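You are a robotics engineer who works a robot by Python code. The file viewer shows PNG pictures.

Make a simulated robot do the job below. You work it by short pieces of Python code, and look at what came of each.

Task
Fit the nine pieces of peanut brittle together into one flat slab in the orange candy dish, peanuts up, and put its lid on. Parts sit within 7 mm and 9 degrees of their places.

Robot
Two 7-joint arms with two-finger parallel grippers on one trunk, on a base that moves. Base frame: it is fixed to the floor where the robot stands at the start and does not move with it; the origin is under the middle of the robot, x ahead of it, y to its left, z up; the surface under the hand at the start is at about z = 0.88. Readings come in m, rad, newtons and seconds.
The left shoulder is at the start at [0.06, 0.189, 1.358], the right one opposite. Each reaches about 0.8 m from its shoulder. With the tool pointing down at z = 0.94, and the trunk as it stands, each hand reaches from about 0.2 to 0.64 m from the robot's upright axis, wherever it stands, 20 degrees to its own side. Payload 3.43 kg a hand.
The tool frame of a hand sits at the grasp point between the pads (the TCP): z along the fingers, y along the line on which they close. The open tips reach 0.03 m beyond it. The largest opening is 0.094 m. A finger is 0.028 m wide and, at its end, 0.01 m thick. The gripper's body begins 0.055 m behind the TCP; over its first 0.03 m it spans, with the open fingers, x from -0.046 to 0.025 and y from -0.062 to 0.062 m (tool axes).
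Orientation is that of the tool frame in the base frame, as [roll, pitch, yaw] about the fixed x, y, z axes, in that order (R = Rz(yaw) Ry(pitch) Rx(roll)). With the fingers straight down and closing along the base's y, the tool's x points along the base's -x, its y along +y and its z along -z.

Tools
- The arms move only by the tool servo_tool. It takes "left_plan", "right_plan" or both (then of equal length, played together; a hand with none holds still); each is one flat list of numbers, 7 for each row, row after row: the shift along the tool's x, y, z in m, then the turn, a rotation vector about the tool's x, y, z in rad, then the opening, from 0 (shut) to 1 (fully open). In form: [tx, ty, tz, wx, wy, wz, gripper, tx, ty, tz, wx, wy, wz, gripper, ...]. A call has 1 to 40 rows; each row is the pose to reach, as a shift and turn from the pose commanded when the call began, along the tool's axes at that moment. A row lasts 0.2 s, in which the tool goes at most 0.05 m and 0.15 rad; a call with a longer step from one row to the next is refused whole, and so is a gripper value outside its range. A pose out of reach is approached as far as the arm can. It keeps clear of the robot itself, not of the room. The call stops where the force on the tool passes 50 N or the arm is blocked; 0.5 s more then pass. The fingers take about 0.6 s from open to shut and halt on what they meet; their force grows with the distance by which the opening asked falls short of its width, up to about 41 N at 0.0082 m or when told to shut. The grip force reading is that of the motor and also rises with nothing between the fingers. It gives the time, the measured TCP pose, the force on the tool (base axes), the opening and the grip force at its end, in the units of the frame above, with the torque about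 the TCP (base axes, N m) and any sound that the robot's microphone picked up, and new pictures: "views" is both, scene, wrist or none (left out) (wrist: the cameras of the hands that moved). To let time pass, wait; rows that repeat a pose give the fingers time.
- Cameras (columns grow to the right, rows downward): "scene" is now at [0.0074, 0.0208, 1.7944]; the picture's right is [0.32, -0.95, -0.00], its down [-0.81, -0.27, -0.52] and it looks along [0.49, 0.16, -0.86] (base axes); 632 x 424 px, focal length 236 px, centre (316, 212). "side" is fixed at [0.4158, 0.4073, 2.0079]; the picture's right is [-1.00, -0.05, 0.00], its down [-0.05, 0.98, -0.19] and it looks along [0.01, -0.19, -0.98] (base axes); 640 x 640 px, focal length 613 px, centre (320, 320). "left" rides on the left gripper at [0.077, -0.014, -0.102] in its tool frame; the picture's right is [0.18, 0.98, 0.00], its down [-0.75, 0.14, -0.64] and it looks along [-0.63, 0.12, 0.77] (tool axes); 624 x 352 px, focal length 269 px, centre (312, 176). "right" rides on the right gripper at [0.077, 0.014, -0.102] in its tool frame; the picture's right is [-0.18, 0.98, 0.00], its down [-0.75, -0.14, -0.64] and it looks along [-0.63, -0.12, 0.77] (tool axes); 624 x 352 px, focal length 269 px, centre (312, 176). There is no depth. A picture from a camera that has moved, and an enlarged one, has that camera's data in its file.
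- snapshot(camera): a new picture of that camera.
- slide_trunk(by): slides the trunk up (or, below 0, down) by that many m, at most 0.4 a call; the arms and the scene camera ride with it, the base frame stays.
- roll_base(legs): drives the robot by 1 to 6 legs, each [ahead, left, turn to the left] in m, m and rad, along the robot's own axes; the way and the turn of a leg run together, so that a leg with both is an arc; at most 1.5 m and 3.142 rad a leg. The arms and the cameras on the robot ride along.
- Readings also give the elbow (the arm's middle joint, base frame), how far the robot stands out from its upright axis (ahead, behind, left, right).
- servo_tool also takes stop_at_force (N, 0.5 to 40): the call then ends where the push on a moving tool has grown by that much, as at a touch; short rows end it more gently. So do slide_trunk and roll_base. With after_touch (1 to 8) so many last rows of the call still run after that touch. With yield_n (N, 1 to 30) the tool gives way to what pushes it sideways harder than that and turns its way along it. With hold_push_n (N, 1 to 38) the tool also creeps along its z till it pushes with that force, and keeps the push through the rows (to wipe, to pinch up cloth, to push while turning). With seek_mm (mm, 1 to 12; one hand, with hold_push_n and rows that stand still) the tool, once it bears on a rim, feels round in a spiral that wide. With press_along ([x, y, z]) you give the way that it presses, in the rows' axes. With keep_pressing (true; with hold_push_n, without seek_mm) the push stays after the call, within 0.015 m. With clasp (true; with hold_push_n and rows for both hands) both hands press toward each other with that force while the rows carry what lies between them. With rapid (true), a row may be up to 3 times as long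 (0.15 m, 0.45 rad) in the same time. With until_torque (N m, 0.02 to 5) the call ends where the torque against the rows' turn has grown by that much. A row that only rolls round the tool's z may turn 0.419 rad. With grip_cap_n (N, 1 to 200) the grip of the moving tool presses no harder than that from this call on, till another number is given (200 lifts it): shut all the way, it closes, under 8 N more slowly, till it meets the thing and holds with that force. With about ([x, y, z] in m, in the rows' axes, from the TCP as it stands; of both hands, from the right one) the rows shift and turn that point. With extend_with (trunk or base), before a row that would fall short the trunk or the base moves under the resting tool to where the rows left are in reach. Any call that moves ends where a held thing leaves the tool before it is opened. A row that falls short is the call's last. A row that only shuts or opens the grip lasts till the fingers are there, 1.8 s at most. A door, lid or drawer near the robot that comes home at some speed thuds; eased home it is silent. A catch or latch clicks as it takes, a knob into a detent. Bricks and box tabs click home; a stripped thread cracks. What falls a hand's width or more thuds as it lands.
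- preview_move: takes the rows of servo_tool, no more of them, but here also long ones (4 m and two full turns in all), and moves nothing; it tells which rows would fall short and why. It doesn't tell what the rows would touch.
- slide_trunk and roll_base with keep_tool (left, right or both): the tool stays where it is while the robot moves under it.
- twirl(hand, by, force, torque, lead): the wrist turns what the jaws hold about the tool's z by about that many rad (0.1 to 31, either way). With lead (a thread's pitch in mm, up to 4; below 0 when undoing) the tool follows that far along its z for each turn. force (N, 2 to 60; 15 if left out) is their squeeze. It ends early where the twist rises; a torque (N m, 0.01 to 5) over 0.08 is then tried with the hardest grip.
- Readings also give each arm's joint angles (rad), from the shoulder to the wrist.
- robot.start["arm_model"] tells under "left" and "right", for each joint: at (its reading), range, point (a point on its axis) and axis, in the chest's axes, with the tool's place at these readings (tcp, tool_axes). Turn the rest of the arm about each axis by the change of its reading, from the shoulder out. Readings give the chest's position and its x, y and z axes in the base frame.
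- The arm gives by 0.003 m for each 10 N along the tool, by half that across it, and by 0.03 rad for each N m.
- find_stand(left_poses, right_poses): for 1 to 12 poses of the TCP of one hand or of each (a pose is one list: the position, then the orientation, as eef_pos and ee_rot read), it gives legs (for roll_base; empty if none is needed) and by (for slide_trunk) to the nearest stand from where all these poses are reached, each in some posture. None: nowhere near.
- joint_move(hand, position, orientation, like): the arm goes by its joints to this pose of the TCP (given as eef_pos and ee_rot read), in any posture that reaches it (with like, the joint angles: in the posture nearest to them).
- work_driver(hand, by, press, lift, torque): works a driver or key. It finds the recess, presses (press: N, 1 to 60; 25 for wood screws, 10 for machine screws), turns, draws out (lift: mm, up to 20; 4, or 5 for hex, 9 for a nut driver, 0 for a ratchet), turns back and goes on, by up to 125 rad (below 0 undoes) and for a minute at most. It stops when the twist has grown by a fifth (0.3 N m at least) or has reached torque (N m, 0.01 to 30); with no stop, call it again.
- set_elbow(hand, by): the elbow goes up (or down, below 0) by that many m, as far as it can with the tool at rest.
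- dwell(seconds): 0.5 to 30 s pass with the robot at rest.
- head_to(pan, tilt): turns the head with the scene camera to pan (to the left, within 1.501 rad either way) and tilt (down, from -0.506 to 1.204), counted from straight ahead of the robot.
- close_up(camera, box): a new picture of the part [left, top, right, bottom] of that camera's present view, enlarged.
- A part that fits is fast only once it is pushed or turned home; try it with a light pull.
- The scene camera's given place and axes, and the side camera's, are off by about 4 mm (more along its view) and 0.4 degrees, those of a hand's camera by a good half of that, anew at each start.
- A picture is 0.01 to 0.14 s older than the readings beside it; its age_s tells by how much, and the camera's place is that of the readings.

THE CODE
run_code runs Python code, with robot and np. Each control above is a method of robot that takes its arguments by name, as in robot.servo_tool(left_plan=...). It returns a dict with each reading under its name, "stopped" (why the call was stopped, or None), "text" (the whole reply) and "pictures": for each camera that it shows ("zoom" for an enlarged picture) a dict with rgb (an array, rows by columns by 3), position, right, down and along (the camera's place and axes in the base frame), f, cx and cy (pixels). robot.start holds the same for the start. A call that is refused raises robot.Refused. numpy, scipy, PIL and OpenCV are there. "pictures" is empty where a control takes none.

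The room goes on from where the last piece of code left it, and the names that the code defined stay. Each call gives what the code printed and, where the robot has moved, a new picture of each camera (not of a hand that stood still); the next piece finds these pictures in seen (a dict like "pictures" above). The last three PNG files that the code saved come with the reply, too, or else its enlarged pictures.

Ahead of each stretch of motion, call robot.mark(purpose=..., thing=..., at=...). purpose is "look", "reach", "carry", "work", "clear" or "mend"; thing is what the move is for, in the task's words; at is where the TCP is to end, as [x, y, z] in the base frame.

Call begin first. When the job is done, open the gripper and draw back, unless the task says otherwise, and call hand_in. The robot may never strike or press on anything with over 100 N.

Request:
begin()

```text
The code runs in /workdir/runs/start0.
clock: 0.0
left_eef_pos: [0.3494, 0.2209, 1.1916]
left_ee_rot: [3.141, -0.002, 3.14]
left_contact_force: [-0.1, -0.4, -0.2]
left_moment: [0.04, 0.0, 0.02]
left_width: 0.094
left_finger_force: 0.0
left_joint angles: [0.113, 0.169, 0.417, 2.117, 0.0, 0.438, -0.113]
left_elbow: [0.2041, 0.2057, 1.629]
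right_eef_pos: [0.3733, -0.3641, 1.1316]
right_ee_rot: [3.141, -0.002, 3.141]
right_contact_force: [0.8, -0.9, 0.7]
right_moment: [0.0, 0.0, 0.0]
right_width: 0.0937
right_finger_force: 0.1
right_joint angles: [0.508, 0.534, 0.307, 1.913, 0.0, 0.389, -0.51]
right_elbow: [0.2546, -0.298, 1.5735]
trunk travel left (down, up): [-0.93, 0.06]
robot x, y, heading: [0.0026, 0.0013, -0.003]
stands out: [0.427, 0.23, 0.283, 0.425]
chest position: [0.002, -0.0004, 1.3584]
chest axes: [[1.0, 0.0, -0.0013], [0.0, 1.0, 0.0005], [0.0013, -0.0005, 1.0]]
head pan, tilt: [0.321, 1.028]
at 0 s; pictures: scene, right, left, side
```

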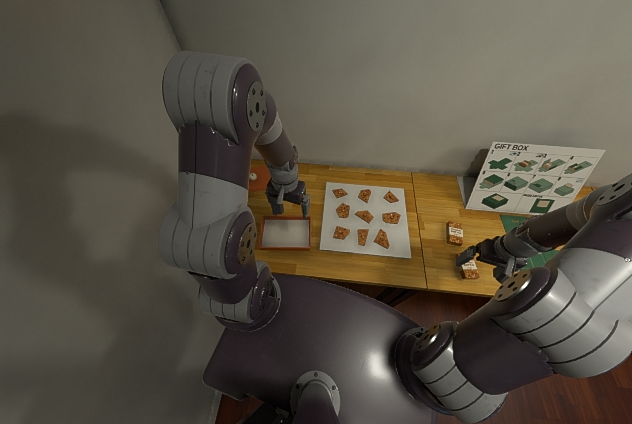

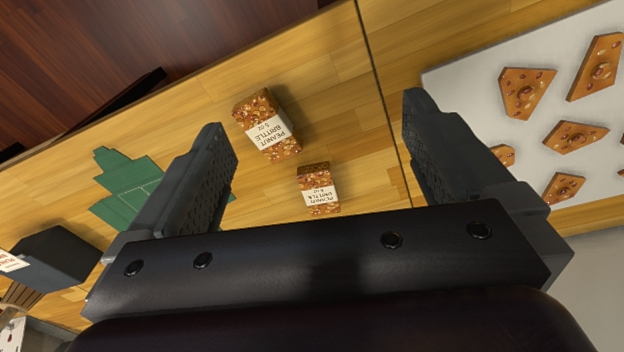

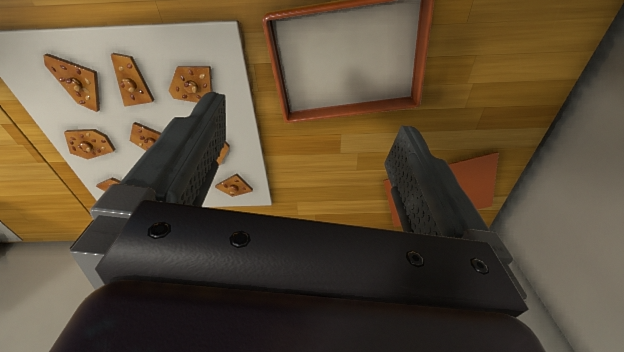

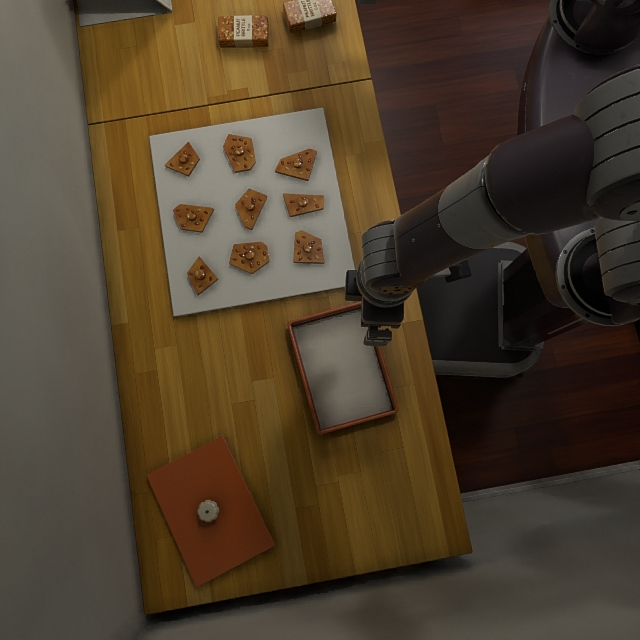

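```python
from PIL import Image
import pickle
print(robot.start.keys())
for k,v in robot.start['pictures'].items():
    print(k,{a:(b if a!='rgb' else b.shape) for a,b in v.items()})
print(robot.start['arm_model'])
r=robot.close_up(camera='side',box=[140,105,360,325])
z=r['pictures']['zoom']; print({a:(b if a!='rgb' else b.shape) for a,b in z.items()})
print(r['text'])
```

```text
dict_keys(['stopped', 'text', 'clock', 'left_eef_pos', 'left_ee_rot', 'left_contact_force', 'left_moment', 'left_width', 'left_finger_force', 'left_joint angles', 'left_elbow', 'right_eef_pos', 'right_ee_rot', 'right_contact_force', 'right_moment', 'right_width', 'right_finger_force', 'right_joint angles', 'right_elbow', 'trunk travel left (down, up)', 'robot x, y, heading', 'stands out', 'chest position', 'chest axes', 'head pan, tilt', 'pictures', 'arm_model'])
scene {'position': array([0.0074, 0.0208, 1.7944]), 'right': array([ 3.157e-01, -9.489e-01, -9.000e-04]), 'down': array([-0.8132, -0.2701, -0.5155]), 'along': array([ 0.4889,  0.1634, -0.8569]), 'f': 236.0, 'cx': 316.0, 'cy': 212.0, 'age_s': 0.087, 'rgb': (424, 632, 3)}
right {'position': array([ 0.297 , -0.3484,  1.234 ]), 'right': array([0.1826, 0.9832, 0.0014]), 'down': array([ 0.7546, -0.1411,  0.6408]), 'along': array([ 0.6302, -0.116 , -0.7678]), 'f': 269.4, 'cx': 312.0, 'cy': 176.0, 'age_s': 0.075, 'rgb': (352, 624, 3)}
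left {'position': array([0.2734, 0.2064, 1.2925]), 'right': array([-1.844e-01,  9.828e-01,  4.000e-04]), 'down': array([0.7545, 0.1413, 0.6409]), 'along': array([ 0.6298,  0.1185, -0.7676]), 'f': 269.4, 'cx': 312.0, 'cy': 176.0, 'age_s': 0.1, 'rgb': (352, 624, 3)}
side {'position': array([0.4158, 0.4073, 2.0079]), 'right': array([-0.9988, -0.0483,  0.    ]), 'down': array([-0.0475,  0.9815, -0.1855]), 'along': array([ 0.009 , -0.1853, -0.9826]), 'f': 613.3, 'cx': 320.0, 'cy': 320.0, 'age_s': 0.093, 'rgb': (640, 640, 3)}
{'left': {'at': [0.11397, 0.16947, 0.41661, 2.11708, -0.00017, 0.4379, -0.11397], 'range': [[-2.25147, 2.25147], [-0.31416, 2.70526], [-0.45379, 1.65806], [0.03491, 2.56563], [-2.86234, 2.86234], [-2.00713, 0.95993], [-3.00197, 3.00197]], 'point': [[0.0583, 0.1894, -0.0996], [0.0582, 0.1894, 0.0004], [0.0846, 0.1926, 0.1569], [0.2003, 0.2059, 0.2702], [0.2681, 0.2136, 0.2066], [0.3459, 0.2224, 0.0402], [0.346, 0.2224, -0.0298]], 'axis': [[-0.0013, 0.0005, 1.0], [-0.1138, 0.9935, -0.0006], [-0.1138, 0.9935, -0.0006], [-0.1138, 0.9935, -0.0006], [-0.423, -0.0479, 0.9049], [-0.1137, 0.9935, -0.0006], [-0.0018, 0.0004, 1.0]], 'slides': [False, False, False, False, False, False, False], 'tcp': [0.3463, 0.2223, -0.1648], 'tool_axes': [[-1.0, 0.0, -0.0018], [0.0, 1.0, -0.0004], [0.0018, -0.0004, -1.0]]}, 'right': {'at': [0.50841, 0.53355, 0.30648, 1.91218, 0.00035, 0.38938, -0.50876], 'range': [[-2.25147, 2.25147], [-0.31416, 2.70526], [-0.45379, 1.65806], [0.03491, 2.56563], [-2.86234, 2.86234], [-2.00713, 0.95993], [-3.00197, 3.00197]], 'point': [[0.0583, -0.1883, -0.0994], [0.0582, -0.1882, 0.0006], [0.1285, -0.2275, 0.1374], [0.2519, -0.2962, 0.2177], [0.3087, -0.3279, 0.1509], [0.37, -0.362, -0.0191], [0.3701, -0.362, -0.0891]], 'axis': [[0.0013, -0.0005, -1.0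], [0.4868, 0.8735, 0.0003], [0.4868, 0.8735, 0.0003], [0.4868, 0.8735, 0.0003], [0.333, -0.1853, -0.9246], [0.4871, 0.8734, 0.0004], [0.0015, -0.0004, -1.0]], 'slides': [False, False, False, False, False, False, False], 'tcp': [0.3703, -0.362, -0.2241], 'tool_axes': [[-1.0, -0.0001, -0.0015], [-0.0001, 1.0, -0.0004], [0.0015, -0.0004, -1.0]]}}
{'position': array([0.4158, 0.4073, 2.0079]), 'right': array([-0.9988, -0.0483,  0.    ]), 'down': array([-0.0475,  0.9815, -0.1855]), 'along': array([ 0.009 , -0.1853, -0.9826]), 'f': 1784.1, 'cx': 523.6, 'cy': 625.5, 'age_s': 0.093, 'rgb': (640, 640, 3)}
2.91 times; it has an f, cx and cy of its own
at 0 s; pictures: 002_zoom.png
```

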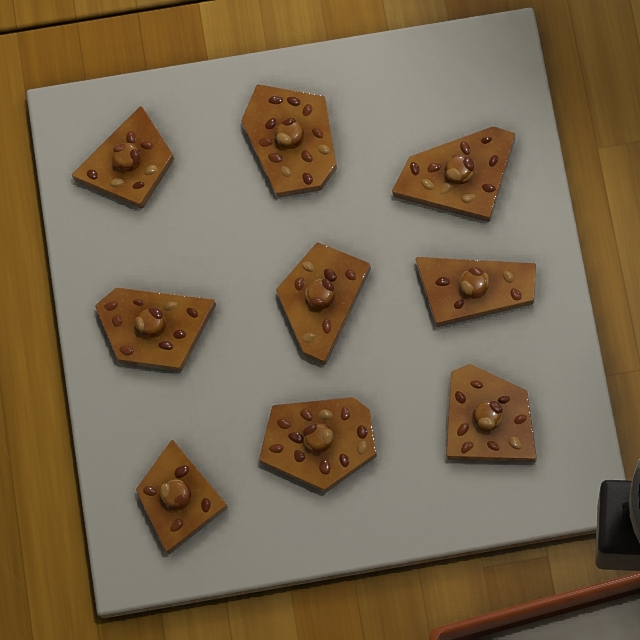

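```python
import cv2
cen={'A':(183,159),'B':(239,153),'C':(297,163),'D':(192,217),'E':(250,208),'F':(304,204),'G':(201,275),'H':(249,256),'I':(308,247)}
Z={}
for k,(u,v) in cen.items():
    r=robot.close_up(camera='side',box=[u-35,v-35,u+35,v+35])
    Z[k]=r['pictures']['zoom']
print(Z['A']['rgb'].shape,Z['A']['f'])
for n,ks in enumerate(['ABC','DEF','GHI']):
    im=np.hstack([Z[k]['rgb'] for k in ks]); Image.fromarray(im).save(f'p{n}.png')
```

```text
(640, 640, 3) 5607.1
at 0 s; pictures: p0.png, p1.png, p2.png
```

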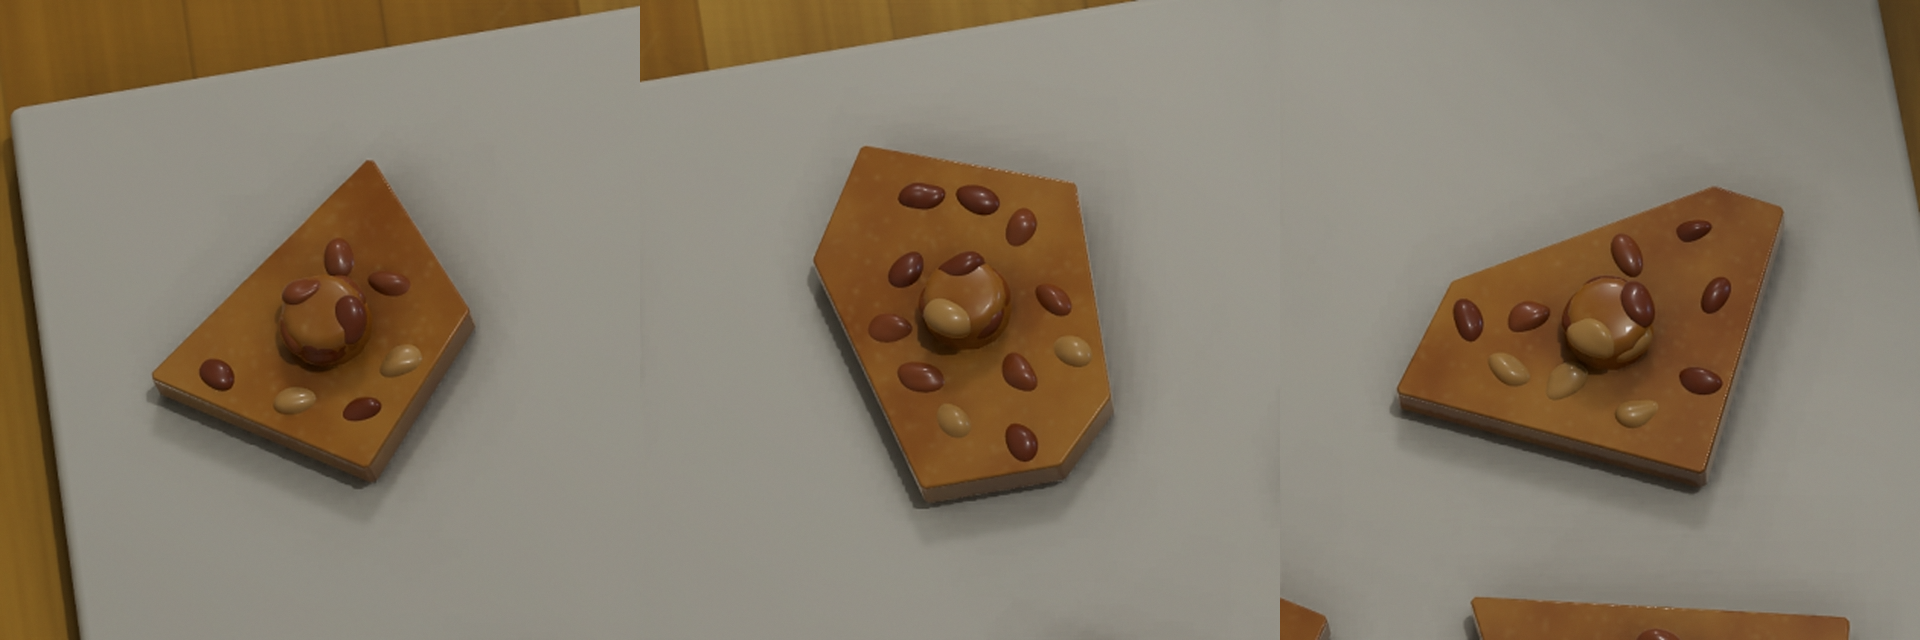

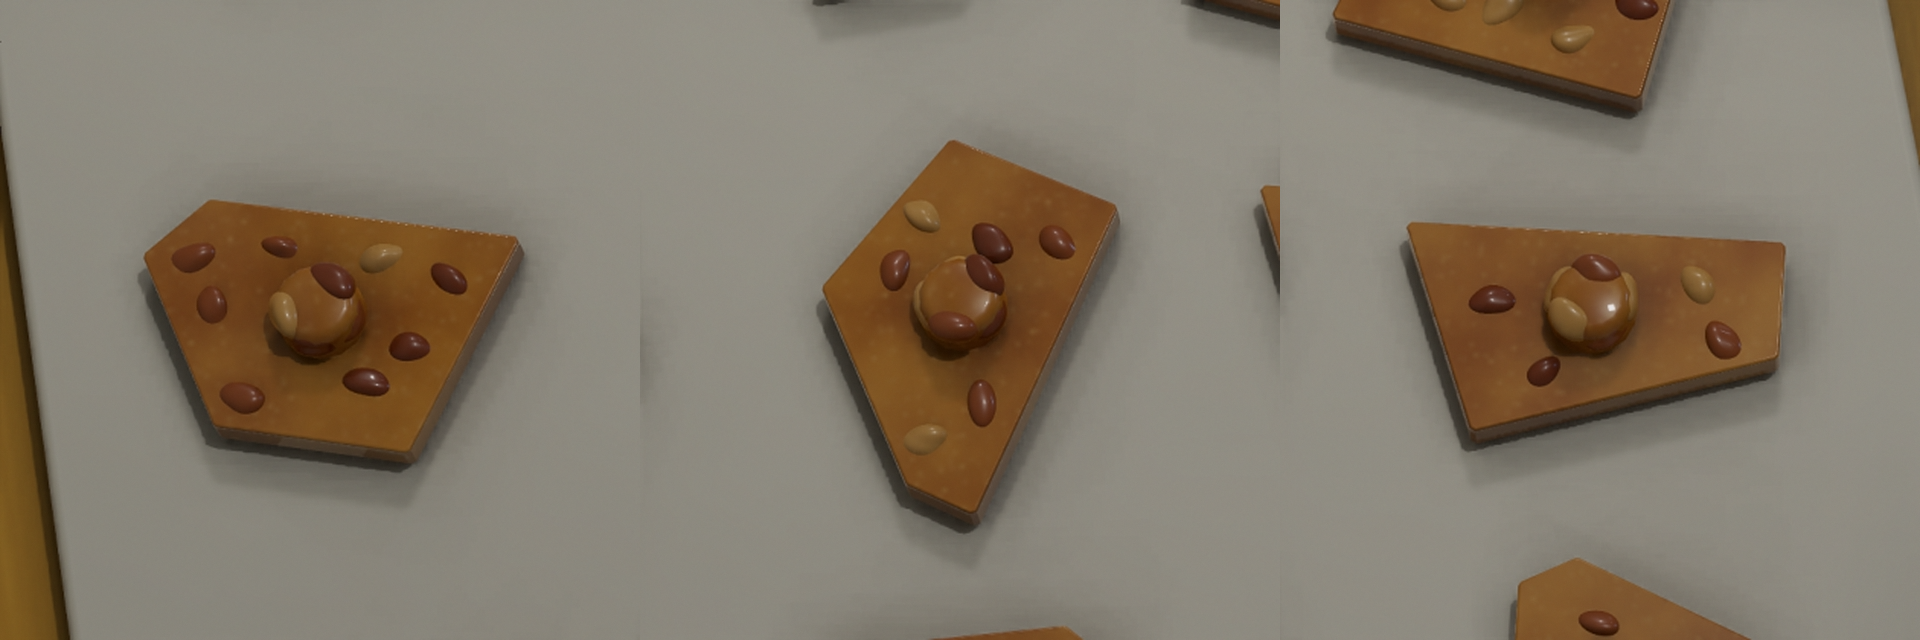

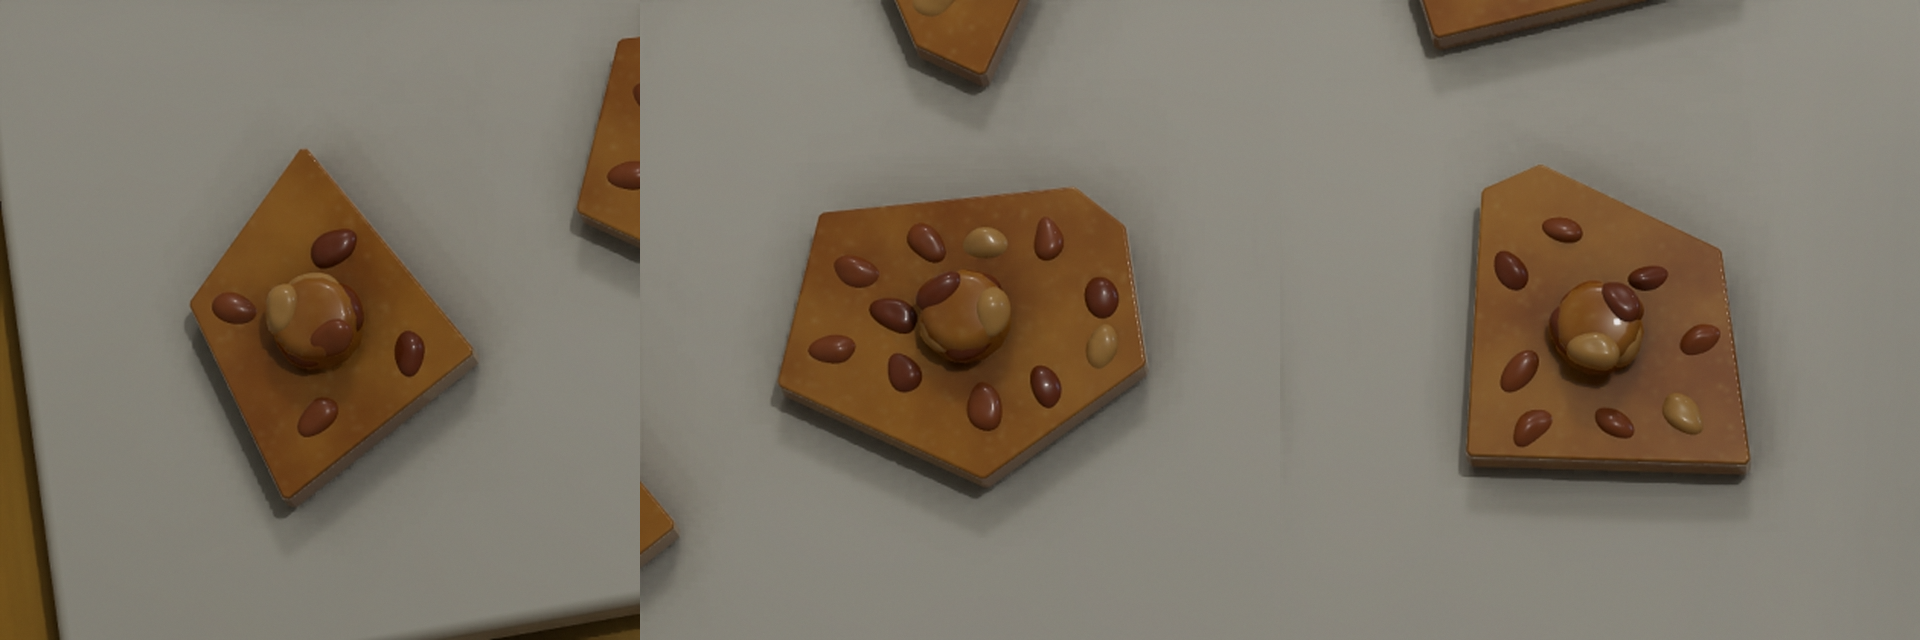

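```python
Zd=robot.close_up(camera='side',box=[270,295,420,445])['pictures']['zoom']
Zl=robot.close_up(camera='side',box=[130,430,290,590])['pictures']['zoom']
Image.fromarray(np.hstack([Zd['rgb'],Zl['rgb']])).save('a.png')
Ls=robot.close_up(camera='left',box=[30,30,250,154])['pictures']['zoom']
Ld=robot.close_up(camera='left',box=[240,0,470,130])['pictures']['zoom']
print(Ls['rgb'].shape,Ld['rgb'].shape)
def stack(ims,ax=0):
    h=max(i.shape[0] for i in ims); w=max(i.shape[1] for i in ims)
    o=[]
    for i in ims:
        p=np.zeros((h,w,3),np.uint8); p[:i.shape[0],:i.shape[1]]=i; o.append(p)
    return np.concatenate(o,ax)
Image.fromarray(stack([Ls['rgb'],Ld['rgb']],1)).save('b.png')
Ss=robot.close_up(camera='scene',box=[315,178,420,260])['pictures']['zoom']
Sd=robot.close_up(camera='scene',box=[250,205,320,257])['pictures']['zoom']
print(Ss['rgb'].shape,Sd['rgb'].shape)
Image.fromarray(stack([Ss['rgb'],Sd['rgb']],1)).save('c.png')
```

```text
(352, 624, 3) (352, 624, 3)
(424, 632, 3) (424, 632, 3)
at 0 s; pictures: a.png, b.png, c.png
```

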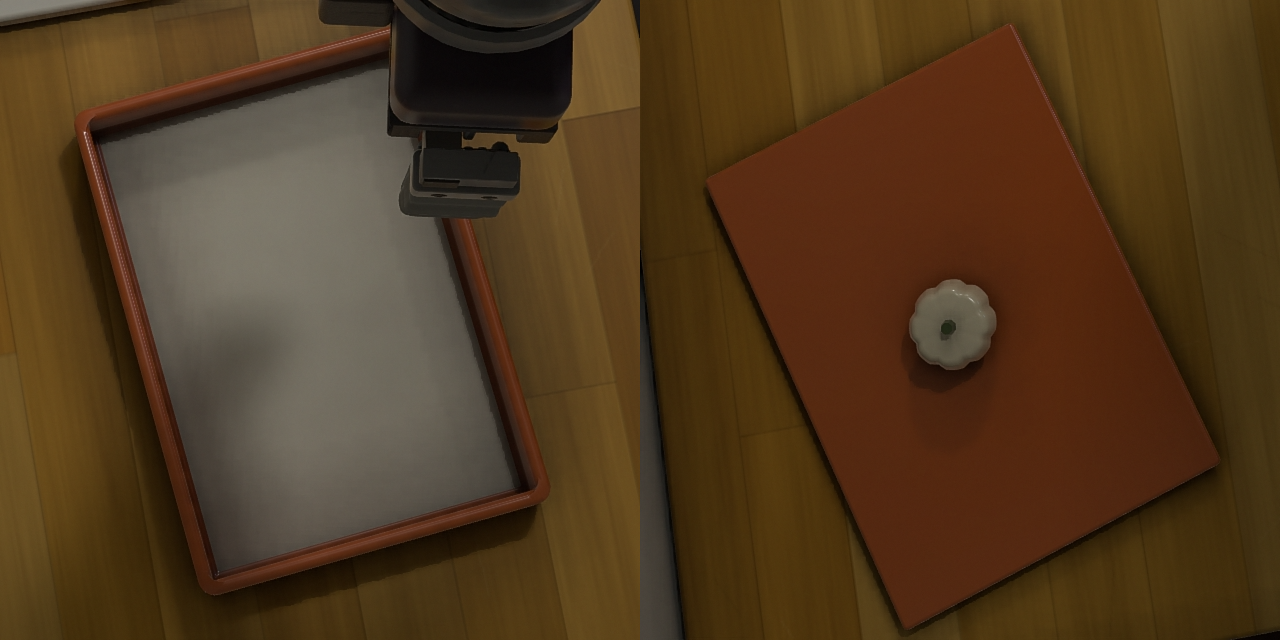

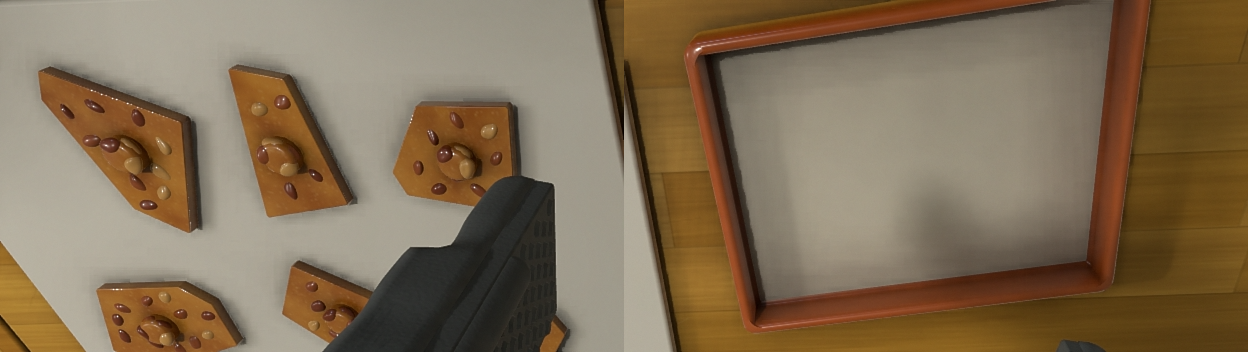

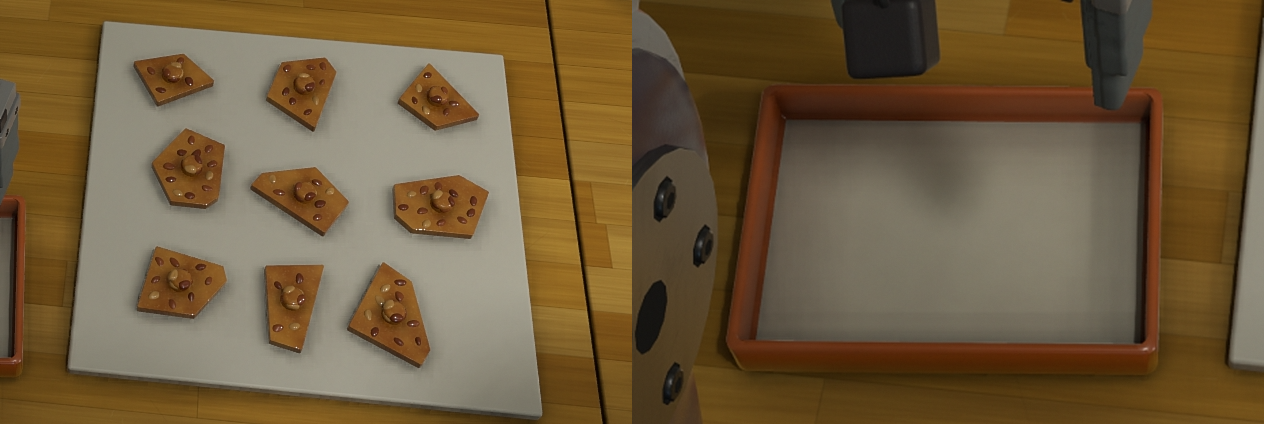

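```python
np.set_printoptions(precision=4,suppress=True,linewidth=160)
def ray(P,uv):
    uv=np.asarray(uv,float)
    d=P['along']+np.multiply.outer((uv[...,0]-P['cx'])/P['f'],P['right'])+np.multiply.outer((uv[...,1]-P['cy'])/P['f'],P['down'])
    return d
def onz(P,uv,z):
    d=ray(P,uv); t=(z-P['position'][2])/d[...,2]
    return P['position']+d*t[...,None]
def proj(P,X):
    d=np.asarray(X,float)-P['position']
    M=np.linalg.inv(np.array([P['right'],P['down'],P['along']]).T)
    c=d@M.T
    return np.stack([P['cx']+P['f']*c[...,0]/c[...,2],P['cy']+P['f']*c[...,1]/c[...,2]],-1)
def tri(obs):
    A=np.zeros((3,3));b=np.zeros(3)
    for P,uv in obs:
        d=ray(P,uv);d/=np.linalg.norm(d);M=np.eye(3)-np.outer(d,d);A+=M;b+=M@P['position']
    X=np.linalg.solve(A,b)
    res=[]
    for P,uv in obs:
        d=ray(P,uv);d/=np.linalg.norm(d);res.append(np.linalg.norm(np.cross(X-P['position'],d)))
    return X,np.array(res)*1000
V={'A':[(371,158),(470,312),(371,469),(151,376)],
'B':[(223,145),(437,183),(470,398),(422,464),(285,488),(173,260)],
'C':[(434,186),(504,208),(423,473),(117,393),(171,282)],
'D':[(210,199),(519,237),(411,451),(217,426),(144,256)],
'E':[(311,139),(478,206),(335,513),(267,483),(182,288)],
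'F':[(127,223),(506,243),(498,357),(191,430)],
'G':[(304,147),(473,352),(287,500),(190,304)],
'H':[(180,213),(435,187),(486,226),(505,364),(345,479),(138,383)],
'I':[(261,164),(441,250),(469,462),(187,456),(202,190)]}
print(tri([(Z['F'],(127,223)),(Ls,(268,217)),(Ss,(323,264))]))
print(tri([(Z['F'],(127,223)),(Ls,(268,217))]))
print(tri([(Z['F'],(127,223)),(Ss,(323,264))]))
print(tri([(Z['C'],(117,393)),(Ls,(189,233)),(Ss,(383,262))]))
print(tri([(Z['I'],(261,164)),(Ls,(392,173)),(Ss,(226,281))]))
print(tri([(Z['A'],(151,376)),(Ss,(428,63))]))
zt=0.894
W={k:onz(Z[k],V[k],zt)[:,:2] for k in V}
def area(p): return 0.5*np.sum(p[:,0]*np.roll(p[:,1],-1)-p[:,1]*np.roll(p[:,0],-1))
def desc(p):
    e=np.roll(p,-1,0)-p; L=np.linalg.norm(e,axis=1)
    a=np.arctan2(e[:,1],e[:,0]); ang=180-np.degrees((a-np.roll(a,1)+np.pi)%(2*np.pi)-np.pi)
    return ' '.join(f'v{i}<{ang[i]:.1f}> {L[i]*1000:.1f}' for i in range(len(p)))
tot=0
for k in W:
    if area(W[k])<0: V[k]=V[k][::-1]; W[k]=W[k][::-1]
    print(k,round(area(W[k])*1e6),desc(W[k])); tot+=area(W[k])
print(tot*1e6)
print(onz(Zd,[(98,143),(217,575),(521,488)],0.884))
```

```text
(array([ 0.5095, -0.0467,  0.8988]), array([1.7655, 1.3729, 1.2913]))
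(array([ 0.5082, -0.0436,  0.9037]), array([0.7325, 0.7325]))
(array([ 0.5098, -0.0472,  0.8957]), array([1.1612, 1.1612]))
(array([ 0.5279, -0.0929,  0.8977]), array([2.3736, 1.94  , 1.8188]))
(array([0.4699, 0.0248, 0.8992]), array([1.8507, 2.0604, 1.5061]))
(array([ 0.7435, -0.0958,  0.8926]), array([1.4697, 1.4697]))
A 2401 v0<72.0> 52.0 v1<95.0> 40.6 v2<118.6> 41.8 v3<74.4> 67.0
B 3560 v0<133.5> 57.8 v1<105.3> 29.4 v2<134.1> 17.9 v3<137.3> 49.9 v4<110.1> 46.9 v5<99.8> 28.3
C 3207 v0<135.3> 27.5 v1<81.7> 67.4 v2<90.3> 62.5 v3<92.8> 15.8 v4<139.9> 60.0
D 2967 v0<109.1> 40.9 v1<122.0> 40.9 v2<106.4> 51.3 v3<73.3> 65.6 v4<129.2> 18.3
E 2854 v0<117.8> 46.8 v1<138.3> 15.7 v2<88.4> 73.4 v3<89.9> 38.5 v4<105.6> 42.3
F 2590 v0<92.8> 66.1 v1<107.9> 25.3 v2<89.3> 79.8 v3<69.9> 47.8
G 2183 v0<119.0> 46.5 v1<77.4> 48.3 v2<90.4> 56.7 v3<73.3> 40.1
H 3400 v0<103.5> 47.6 v1<117.6> 40.6 v2<118.6> 29.9 v3<136.6> 13.6 v4<135.7> 53.0 v5<108.0> 37.3
I 2977 v0<117.5> 57.3 v1<88.6> 58.1 v2<81.5> 45.9 v3<123.7> 41.8 v4<128.7> 13.5
26140.043956294317
[[0.4755 0.2139 0.884 ]
 [0.4148 0.3966 0.884 ]
 [0.2874 0.3539 0.884 ]]
at 0 s; pictures: none, as the robot has not moved
```

```python
from scipy import ndimage as ndi
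# show enlarged crops with the current outlines
def draw(P,polys,scale=1,col=(0,255,0),img=None):
    im=cv2.resize(P['rgb'],None,fx=scale,fy=scale,interpolation=cv2.INTER_CUBIC) if img is None else img
    for p in polys:
        q=((np.asarray(p,float))*scale-0.5)*16
        cv2.polylines(im,[np.round(q).astype(np.int32)],True,col,1,cv2.LINE_AA,4)
    return im
for n,ks in enumerate(['ABC','DEF','GHI']):
    ims=[]
    for k in ks:
        P=dict(Z[k]); P['rgb']=np.clip(Z[k]['rgb']*1.5,0,255).astype(np.uint8)
        ims.append(draw(P,[V[k]],1.5)[160:810,160:800])
    Image.fromarray(np.hstack(ims)).save(f'p{n}.png')
```

```text
at 0 s; pictures: p0.png, p1.png, p2.png
```

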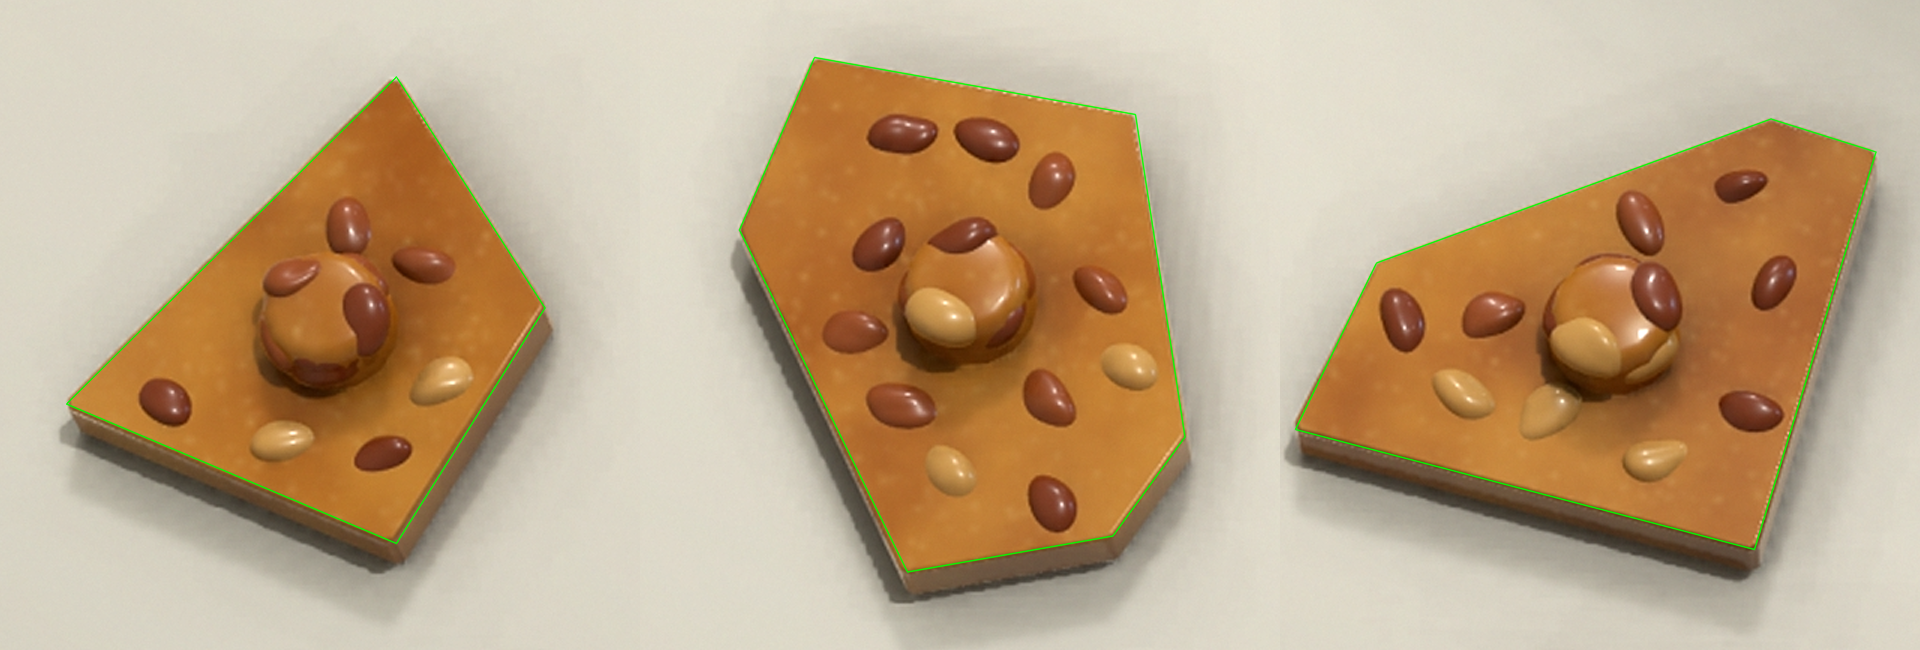

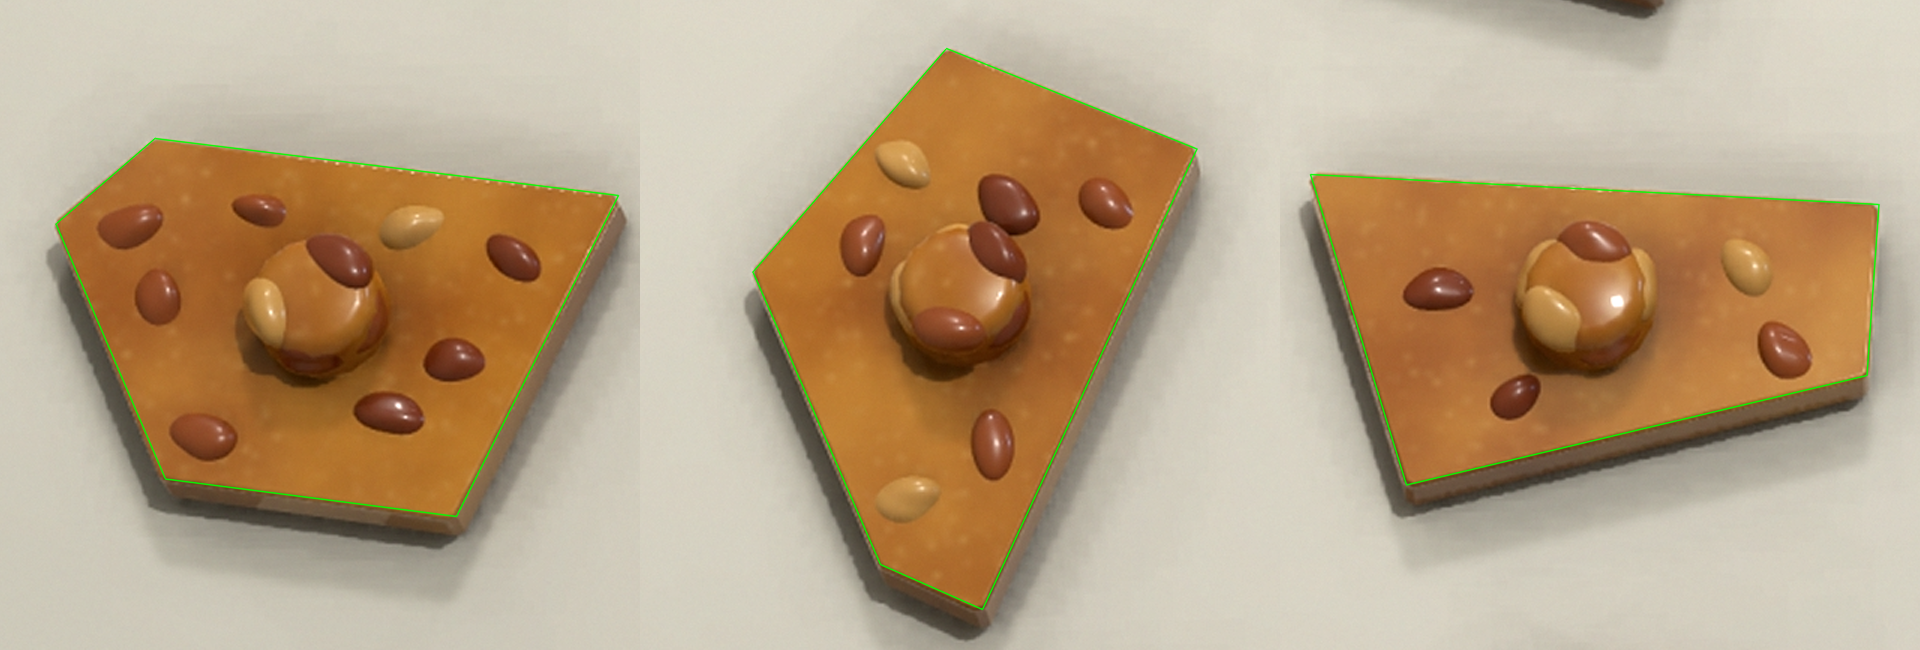

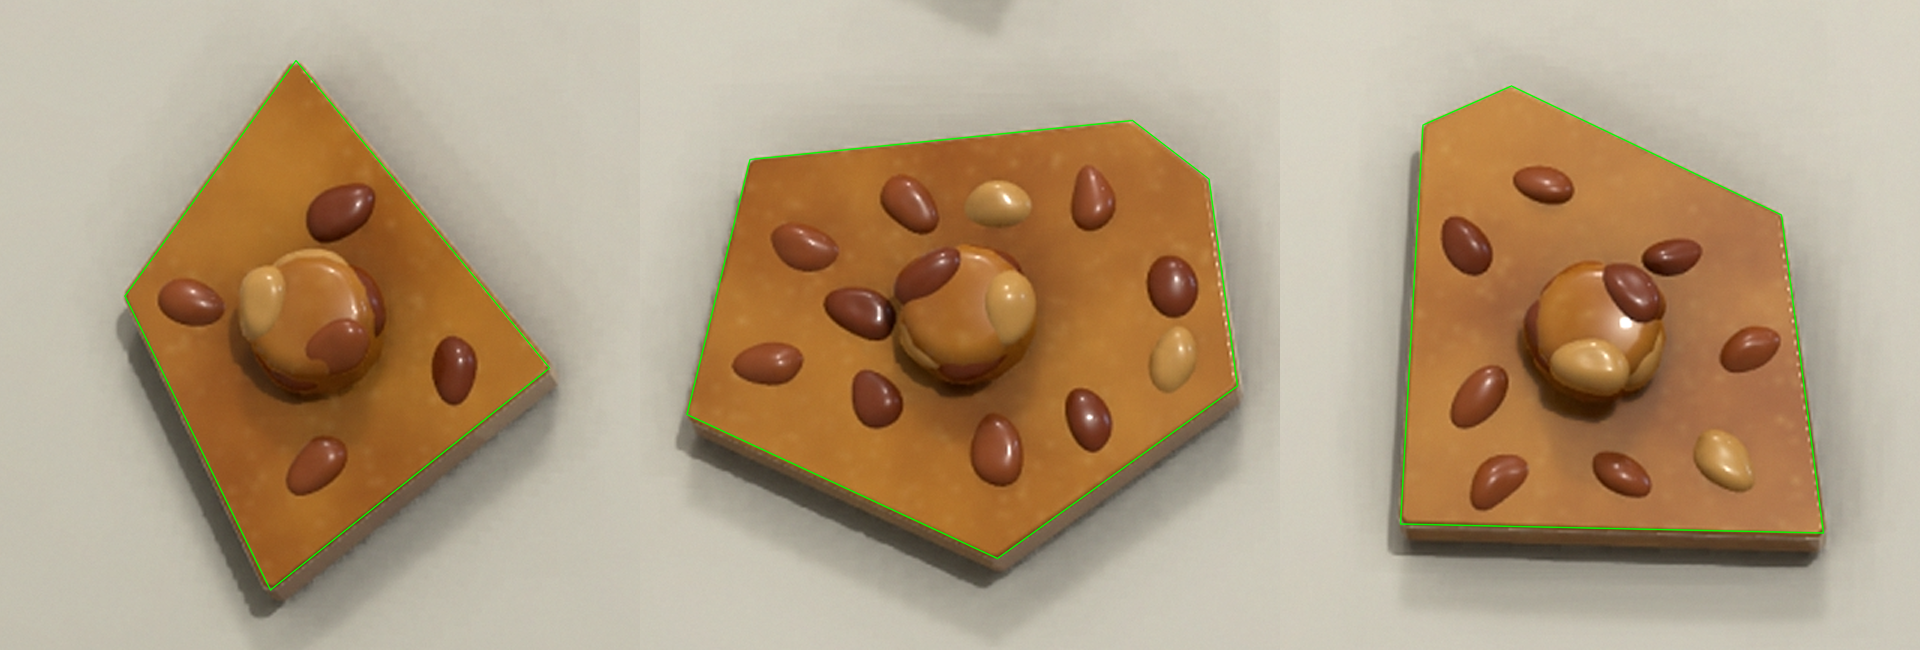

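```python
def R2(a): return np.array([[np.cos(a),-np.sin(a)],[np.sin(a),np.cos(a)]])
def centroid(p):
    c=p[:,0]*np.roll(p[:,1],-1)-p[:,1]*np.roll(p[:,0],-1)
    return ((p+np.roll(p,-1,0))*c[:,None]).sum(0)/(3*c.sum())
zt=0.897
W={k:onz(Z[k],V[k],zt)[:,:2] for k in V}
S={k:(W[k]-centroid(W[k]))*1000 for k in W}
def ov(p,q):
    return cv2.intersectConvexConvex(p.astype(np.float32),q.astype(np.float32))[0]
sols={}; seenst=set()
import time
t0=time.time()
def dfs(pl,gap=1.0):
    key=frozenset((k,int(round(p.mean(0)[0]/6)),int(round(p.mean(0)[1]/6)),int(round(p[0,0]/8)),int(round(p[0,1]/8))) for k,p in pl.items())
    if key in seenst or time.time()-t0>60: return
    seenst.add(key)
    if len(pl)==9:
        sols[key]=dict(pl); return
    for k,p in list(pl.items()):
        for i in range(len(p)):
            a,b=p[i],p[(i+1)%len(p)]; L=np.linalg.norm(b-a); e=(b-a)/L; n=np.array([e[1],-e[0]])
            for m in S:
                if m in pl: continue
                q=S[m]
                for j in range(len(q)):
                    c,d=q[j],q[(j+1)%len(q)]
                    if abs(np.linalg.norm(d-c)-L)>2.2: continue
                    th=np.arctan2(-e[1],-e[0])-np.arctan2((d-c)[1],(d-c)[0])
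                    qq=(q-(c+d)/2)@R2(th).T+(a+b)/2+n*gap
                    if qq.min()<-3.5: continue
                    mx=np.max([qq.max(0)]+[x.max(0) for x in pl.values()],0)
                    if max(mx)>205 or min(mx)>146: continue
                    if any(ov(qq,x)>40 for x in pl.values()): continue
                    pl[m]=qq; dfs(pl); del pl[m]
for k0,i0 in [('G',2),('F',2),('E',3),('C',2)]:
    q=S[k0]; e=q[(i0+1)%len(q)]-q[i0]
    qq=(q-q[i0])@R2(-np.arctan2(e[1],e[0])).T
    dfs({k0:qq}); print(k0,len(sols),len(seenst),max(len(s) for s in seenst))
def plot(pl,sc=3,off=15):
    im=np.full((700,700,3),255,np.uint8)
    for k,p in pl.items():
        q=np.stack([(p[:,0]+off)*sc,700-(p[:,1]+off)*sc],1)
        cv2.polylines(im,[np.round(q*16).astype(np.int32)],True,(0,0,0),1,cv2.LINE_AA,4)
        cv2.putText(im,k,tuple(q.mean(0).astype(int).tolist()),0,1,(200,0,0),2)
        for i,v in enumerate(q): cv2.putText(im,str(i),tuple((v*.85+.15*q.mean(0)).astype(int).tolist()),0,0.4,(0,0,200),1)
    return im
if sols: Image.fromarray(np.hstack([plot(s) for s in [list(sols.values())[i] for i in (0,len(sols)//2,-1)]])).save('sol.png')
```

```text
G 71 2386 9
F 132 4846 9
E 165 7255 9
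C 202 8860 9
at 0 s; pictures: none, as the robot has not moved
```

```python
def adj(pl,tol=5):
    A=[]
    ks=sorted(pl)
    for x in range(9):
        for y in range(x+1,9):
            p,q=pl[ks[x]],pl[ks[y]]
            for i in range(len(p)):
                for j in range(len(q)):
                    if np.linalg.norm(p[i]-q[(j+1)%len(q)])<tol and np.linalg.norm(p[(i+1)%len(p)]-q[j])<tol: A.append((ks[x],i,ks[y],j))
    return tuple(A)
from collections import Counter
G={}
for s in sols.values(): G.setdefault(adj(s),[]).append(s)
for a in sorted(G,key=lambda a:-len(a)): print(len(a),len(G[a]),' '.join(f'{x}{i}-{y}{j}' for x,i,y,j in a))
best=sorted(G,key=lambda a:-len(a))[0]
Image.fromarray(np.hstack([plot(G[best][0]),plot(G[best][-1])])).save('sol.png')
import os; print(os.getcwd())
```

```text
16 71 A2-E4 A0-H4 A1-I3 B5-C0 B2-D4 B3-F3 B1-H2 B0-I0 C3-E1 C4-I1 D3-F0 D1-G3 D0-H1 E0-I2 G0-H0 H3-I4
15 7 A2-E4 A0-H4 A1-I3 B5-C0 B2-D4 B3-F3 B1-H2 B0-I0 C4-I1 D3-F0 D1-G3 D0-H1 E0-I2 G0-H0 H3-I4
15 17 A0-H4 A1-I3 B5-C0 B2-D4 B3-F3 B1-H2 B0-I0 C3-E1 C4-I1 D3-F0 D1-G3 D0-H1 E0-I2 G0-H0 H3-I4
15 18 A2-E4 A1-I3 B5-C0 B2-D4 B3-F3 B1-H2 B0-I0 C3-E1 C4-I1 D3-F0 D1-G3 D0-H1 E0-I2 G0-H0 H3-I4
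15 4 A2-E4 A0-H4 A1-I3 B5-C0 B2-D4 B3-F3 B1-H2 B0-I0 C3-E1 C4-I1 D1-G3 D0-H1 E0-I2 G0-H0 H3-I4
15 2 A2-E4 A0-H4 A1-I3 B5-C0 B2-D4 B3-F3 B1-H2 B0-I0 C3-E1 C4-I1 D3-F0 D1-G3 D0-H1 E0-I2 H3-I4
15 2 A2-E4 A0-H4 A1-I3 B5-C0 B2-D4 B3-F3 B1-H2 B0-I0 C3-E1 C4-I1 D3-F0 D0-H1 E0-I2 G0-H0 H3-I4
14 7 A2-E4 A0-H4 B5-C0 B2-D4 B3-F3 B1-H2 B0-I0 C4-I1 D3-F0 D1-G3 D0-H1 E0-I2 G0-H0 H3-I4
14 15 A0-H4 B5-C0 B2-D4 B3-F3 B1-H2 B0-I0 C3-E1 C4-I1 D3-F0 D1-G3 D0-H1 E0-I2 G0-H0 H3-I4
14 14 A2-E4 A0-H4 A1-I3 B5-C0 B2-D4 B3-F3 B0-I0 C3-E1 C4-I1 D1-G3 D0-H1 E0-I2 G0-H0 H3-I4
14 2 A2-E4 B5-C0 B2-D4 B3-F3 B1-H2 B0-I0 C3-E1 C4-I1 D3-F0 D1-G3 D0-H1 E0-I2 G0-H0 H3-I4
14 3 A2-E4 A0-H4 A1-I3 B5-C0 B2-D4 B3-F3 B1-H2 B0-I0 C3-E1 C4-I1 D3-F0 D1-G3 E0-I2 H3-I4
14 3 A2-E4 A0-H4 A1-I3 B5-C0 B2-D4 B3-F3 B1-H2 B0-I0 C3-E1 C4-I1 D3-F0 E0-I2 G0-H0 H3-I4
13 4 A2-E4 A0-H4 B5-C0 B2-D4 B3-F3 B0-I0 C3-E1 C4-I1 D1-G3 D0-H1 E0-I2 G0-H0 H3-I4
13 13 A2-E4 A0-H4 A1-I3 B5-C0 B2-D4 B3-F3 B0-I0 C3-E1 C4-I1 D3-F0 E0-I2 G0-H0 H3-I4
13 1 A2-E4 A0-H4 B5-C0 B2-D4 B0-I0 C3-E1 C4-I1 D3-F0 D1-G3 D0-H1 E0-I2 G0-H0 H3-I4
13 6 A2-E4 A0-H4 A1-I3 B5-C0 B2-D4 B3-F3 B0-I0 C3-E1 C4-I1 D3-F0 D1-G3 E0-I2 H3-I4
13 1 A2-E4 A0-H4 A1-I3 B5-C0 B2-D4 B3-F3 C3-E1 C4-I1 D1-G3 D0-H1 E0-I2 G0-H0 H3-I4
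13 4 A2-E4 A1-I3 B5-C0 B2-D4 B3-F3 B1-H2 C3-E1 C4-I1 D3-F0 D1-G3 D0-H1 E0-I2 G0-H0
12 2 A2-E4 A0-H4 B5-C0 B2-D4 B3-F3 B0-I0 C3-E1 C4-I1 D3-F0 E0-I2 G0-H0 H3-I4
12 3 A2-E4 A0-H4 A1-I3 B5-C0 B2-D4 B3-F3 C3-E1 C4-I1 D3-F0 E0-I2 G0-H0 H3-I4
12 1 A2-E4 A0-H4 B5-C0 B2-D4 B3-F3 B0-I0 C3-E1 C4-I1 D3-F0 D1-G3 E0-I2 H3-I4
12 2 A2-E4 A0-H4 A1-I3 B5-C0 B2-D4 B3-F3 C3-E1 C4-I1 D3-F0 D1-G3 E0-I2 H3-I4
/workdir/runs/start0
at 0 s; pictures: sol.png
```

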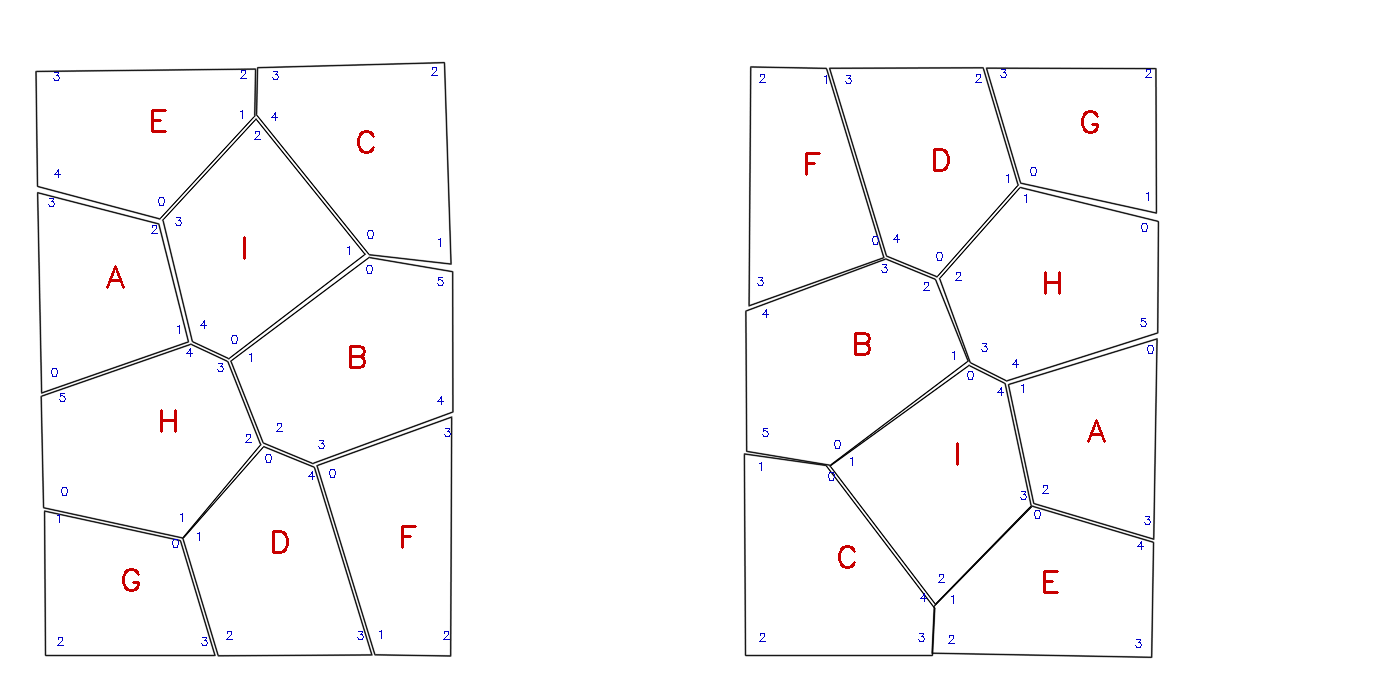

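View /workdir/runs/start0/sol.png

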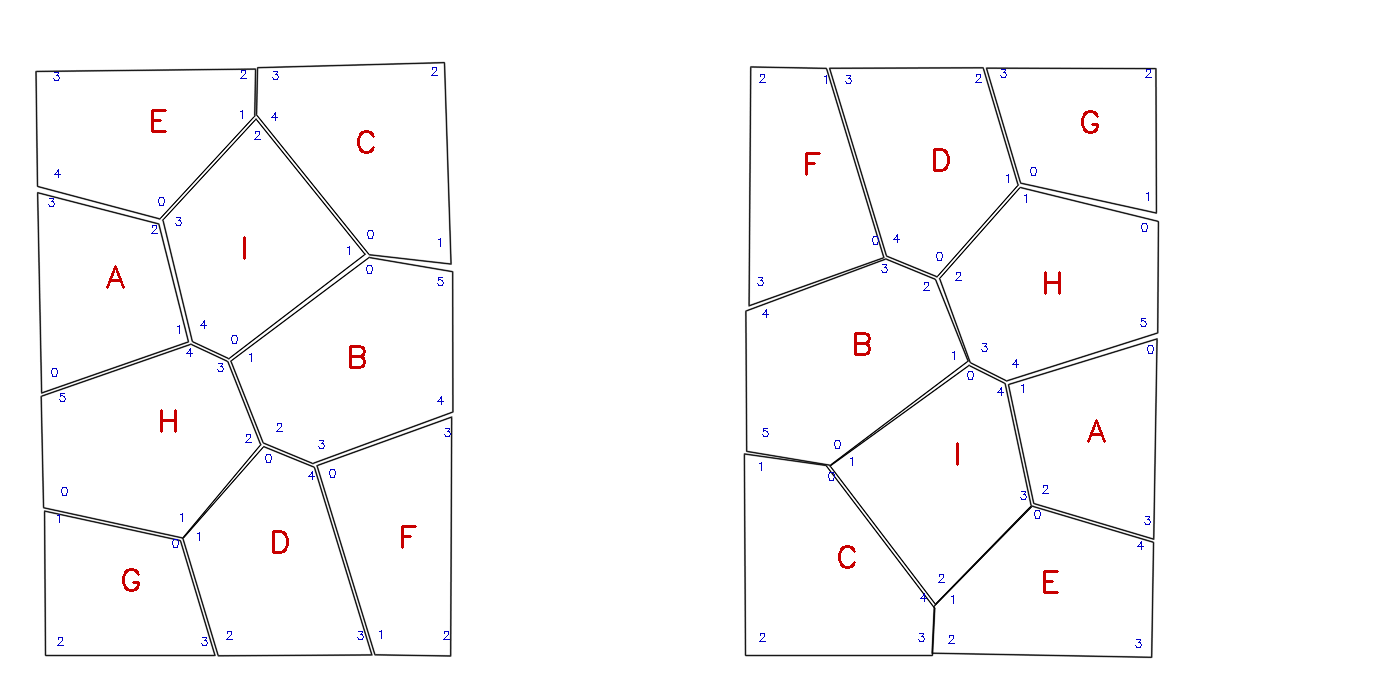

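```python
def cu(cam,u,v,zoom=6):
    w,h={'side':(640,640),'scene':(632,424),'left':(624,352),'right':(624,352)}[cam]
    a,b=w/zoom/2,h/zoom/2
    u=min(max(u,a),w-a); v=min(max(v,b),h-b)
    return robot.close_up(camera=cam,box=[u-a,v-b,u+a,v+b])['pictures']['zoom']
def br(im,g=1.5): return np.clip(im.astype(float)*g,0,255).astype(np.uint8)
Dc=[cu('side',u,v,16) for u,v in [(298,332),(326,424),(386,408)]]
Image.fromarray(br(np.hstack([p['rgb'] for p in Dc]),2)).save('a.png')
Lc=[cu('left',u,v,10) for u,v in [(278,22),(295,112),(408,98),(420,12)]]
Image.fromarray(br(np.vstack([np.hstack([Lc[0]['rgb'],Lc[3]['rgb']]),np.hstack([Lc[1]['rgb'],Lc[2]['rgb']])]),1.5)).save('b.png')
Sc=[cu('scene',u,v,18) for u,v in [(272,223),(302,223),(272,243),(302,243)]]
Image.fromarray(br(np.vstack([np.hstack([Sc[0]['rgb'],Sc[1]['rgb']]),np.hstack([Sc[2]['rgb'],Sc[3]['rgb']])]),1.5)).save('c.png')
```

```text
at 0 s; pictures: a.png, b.png, c.png
```

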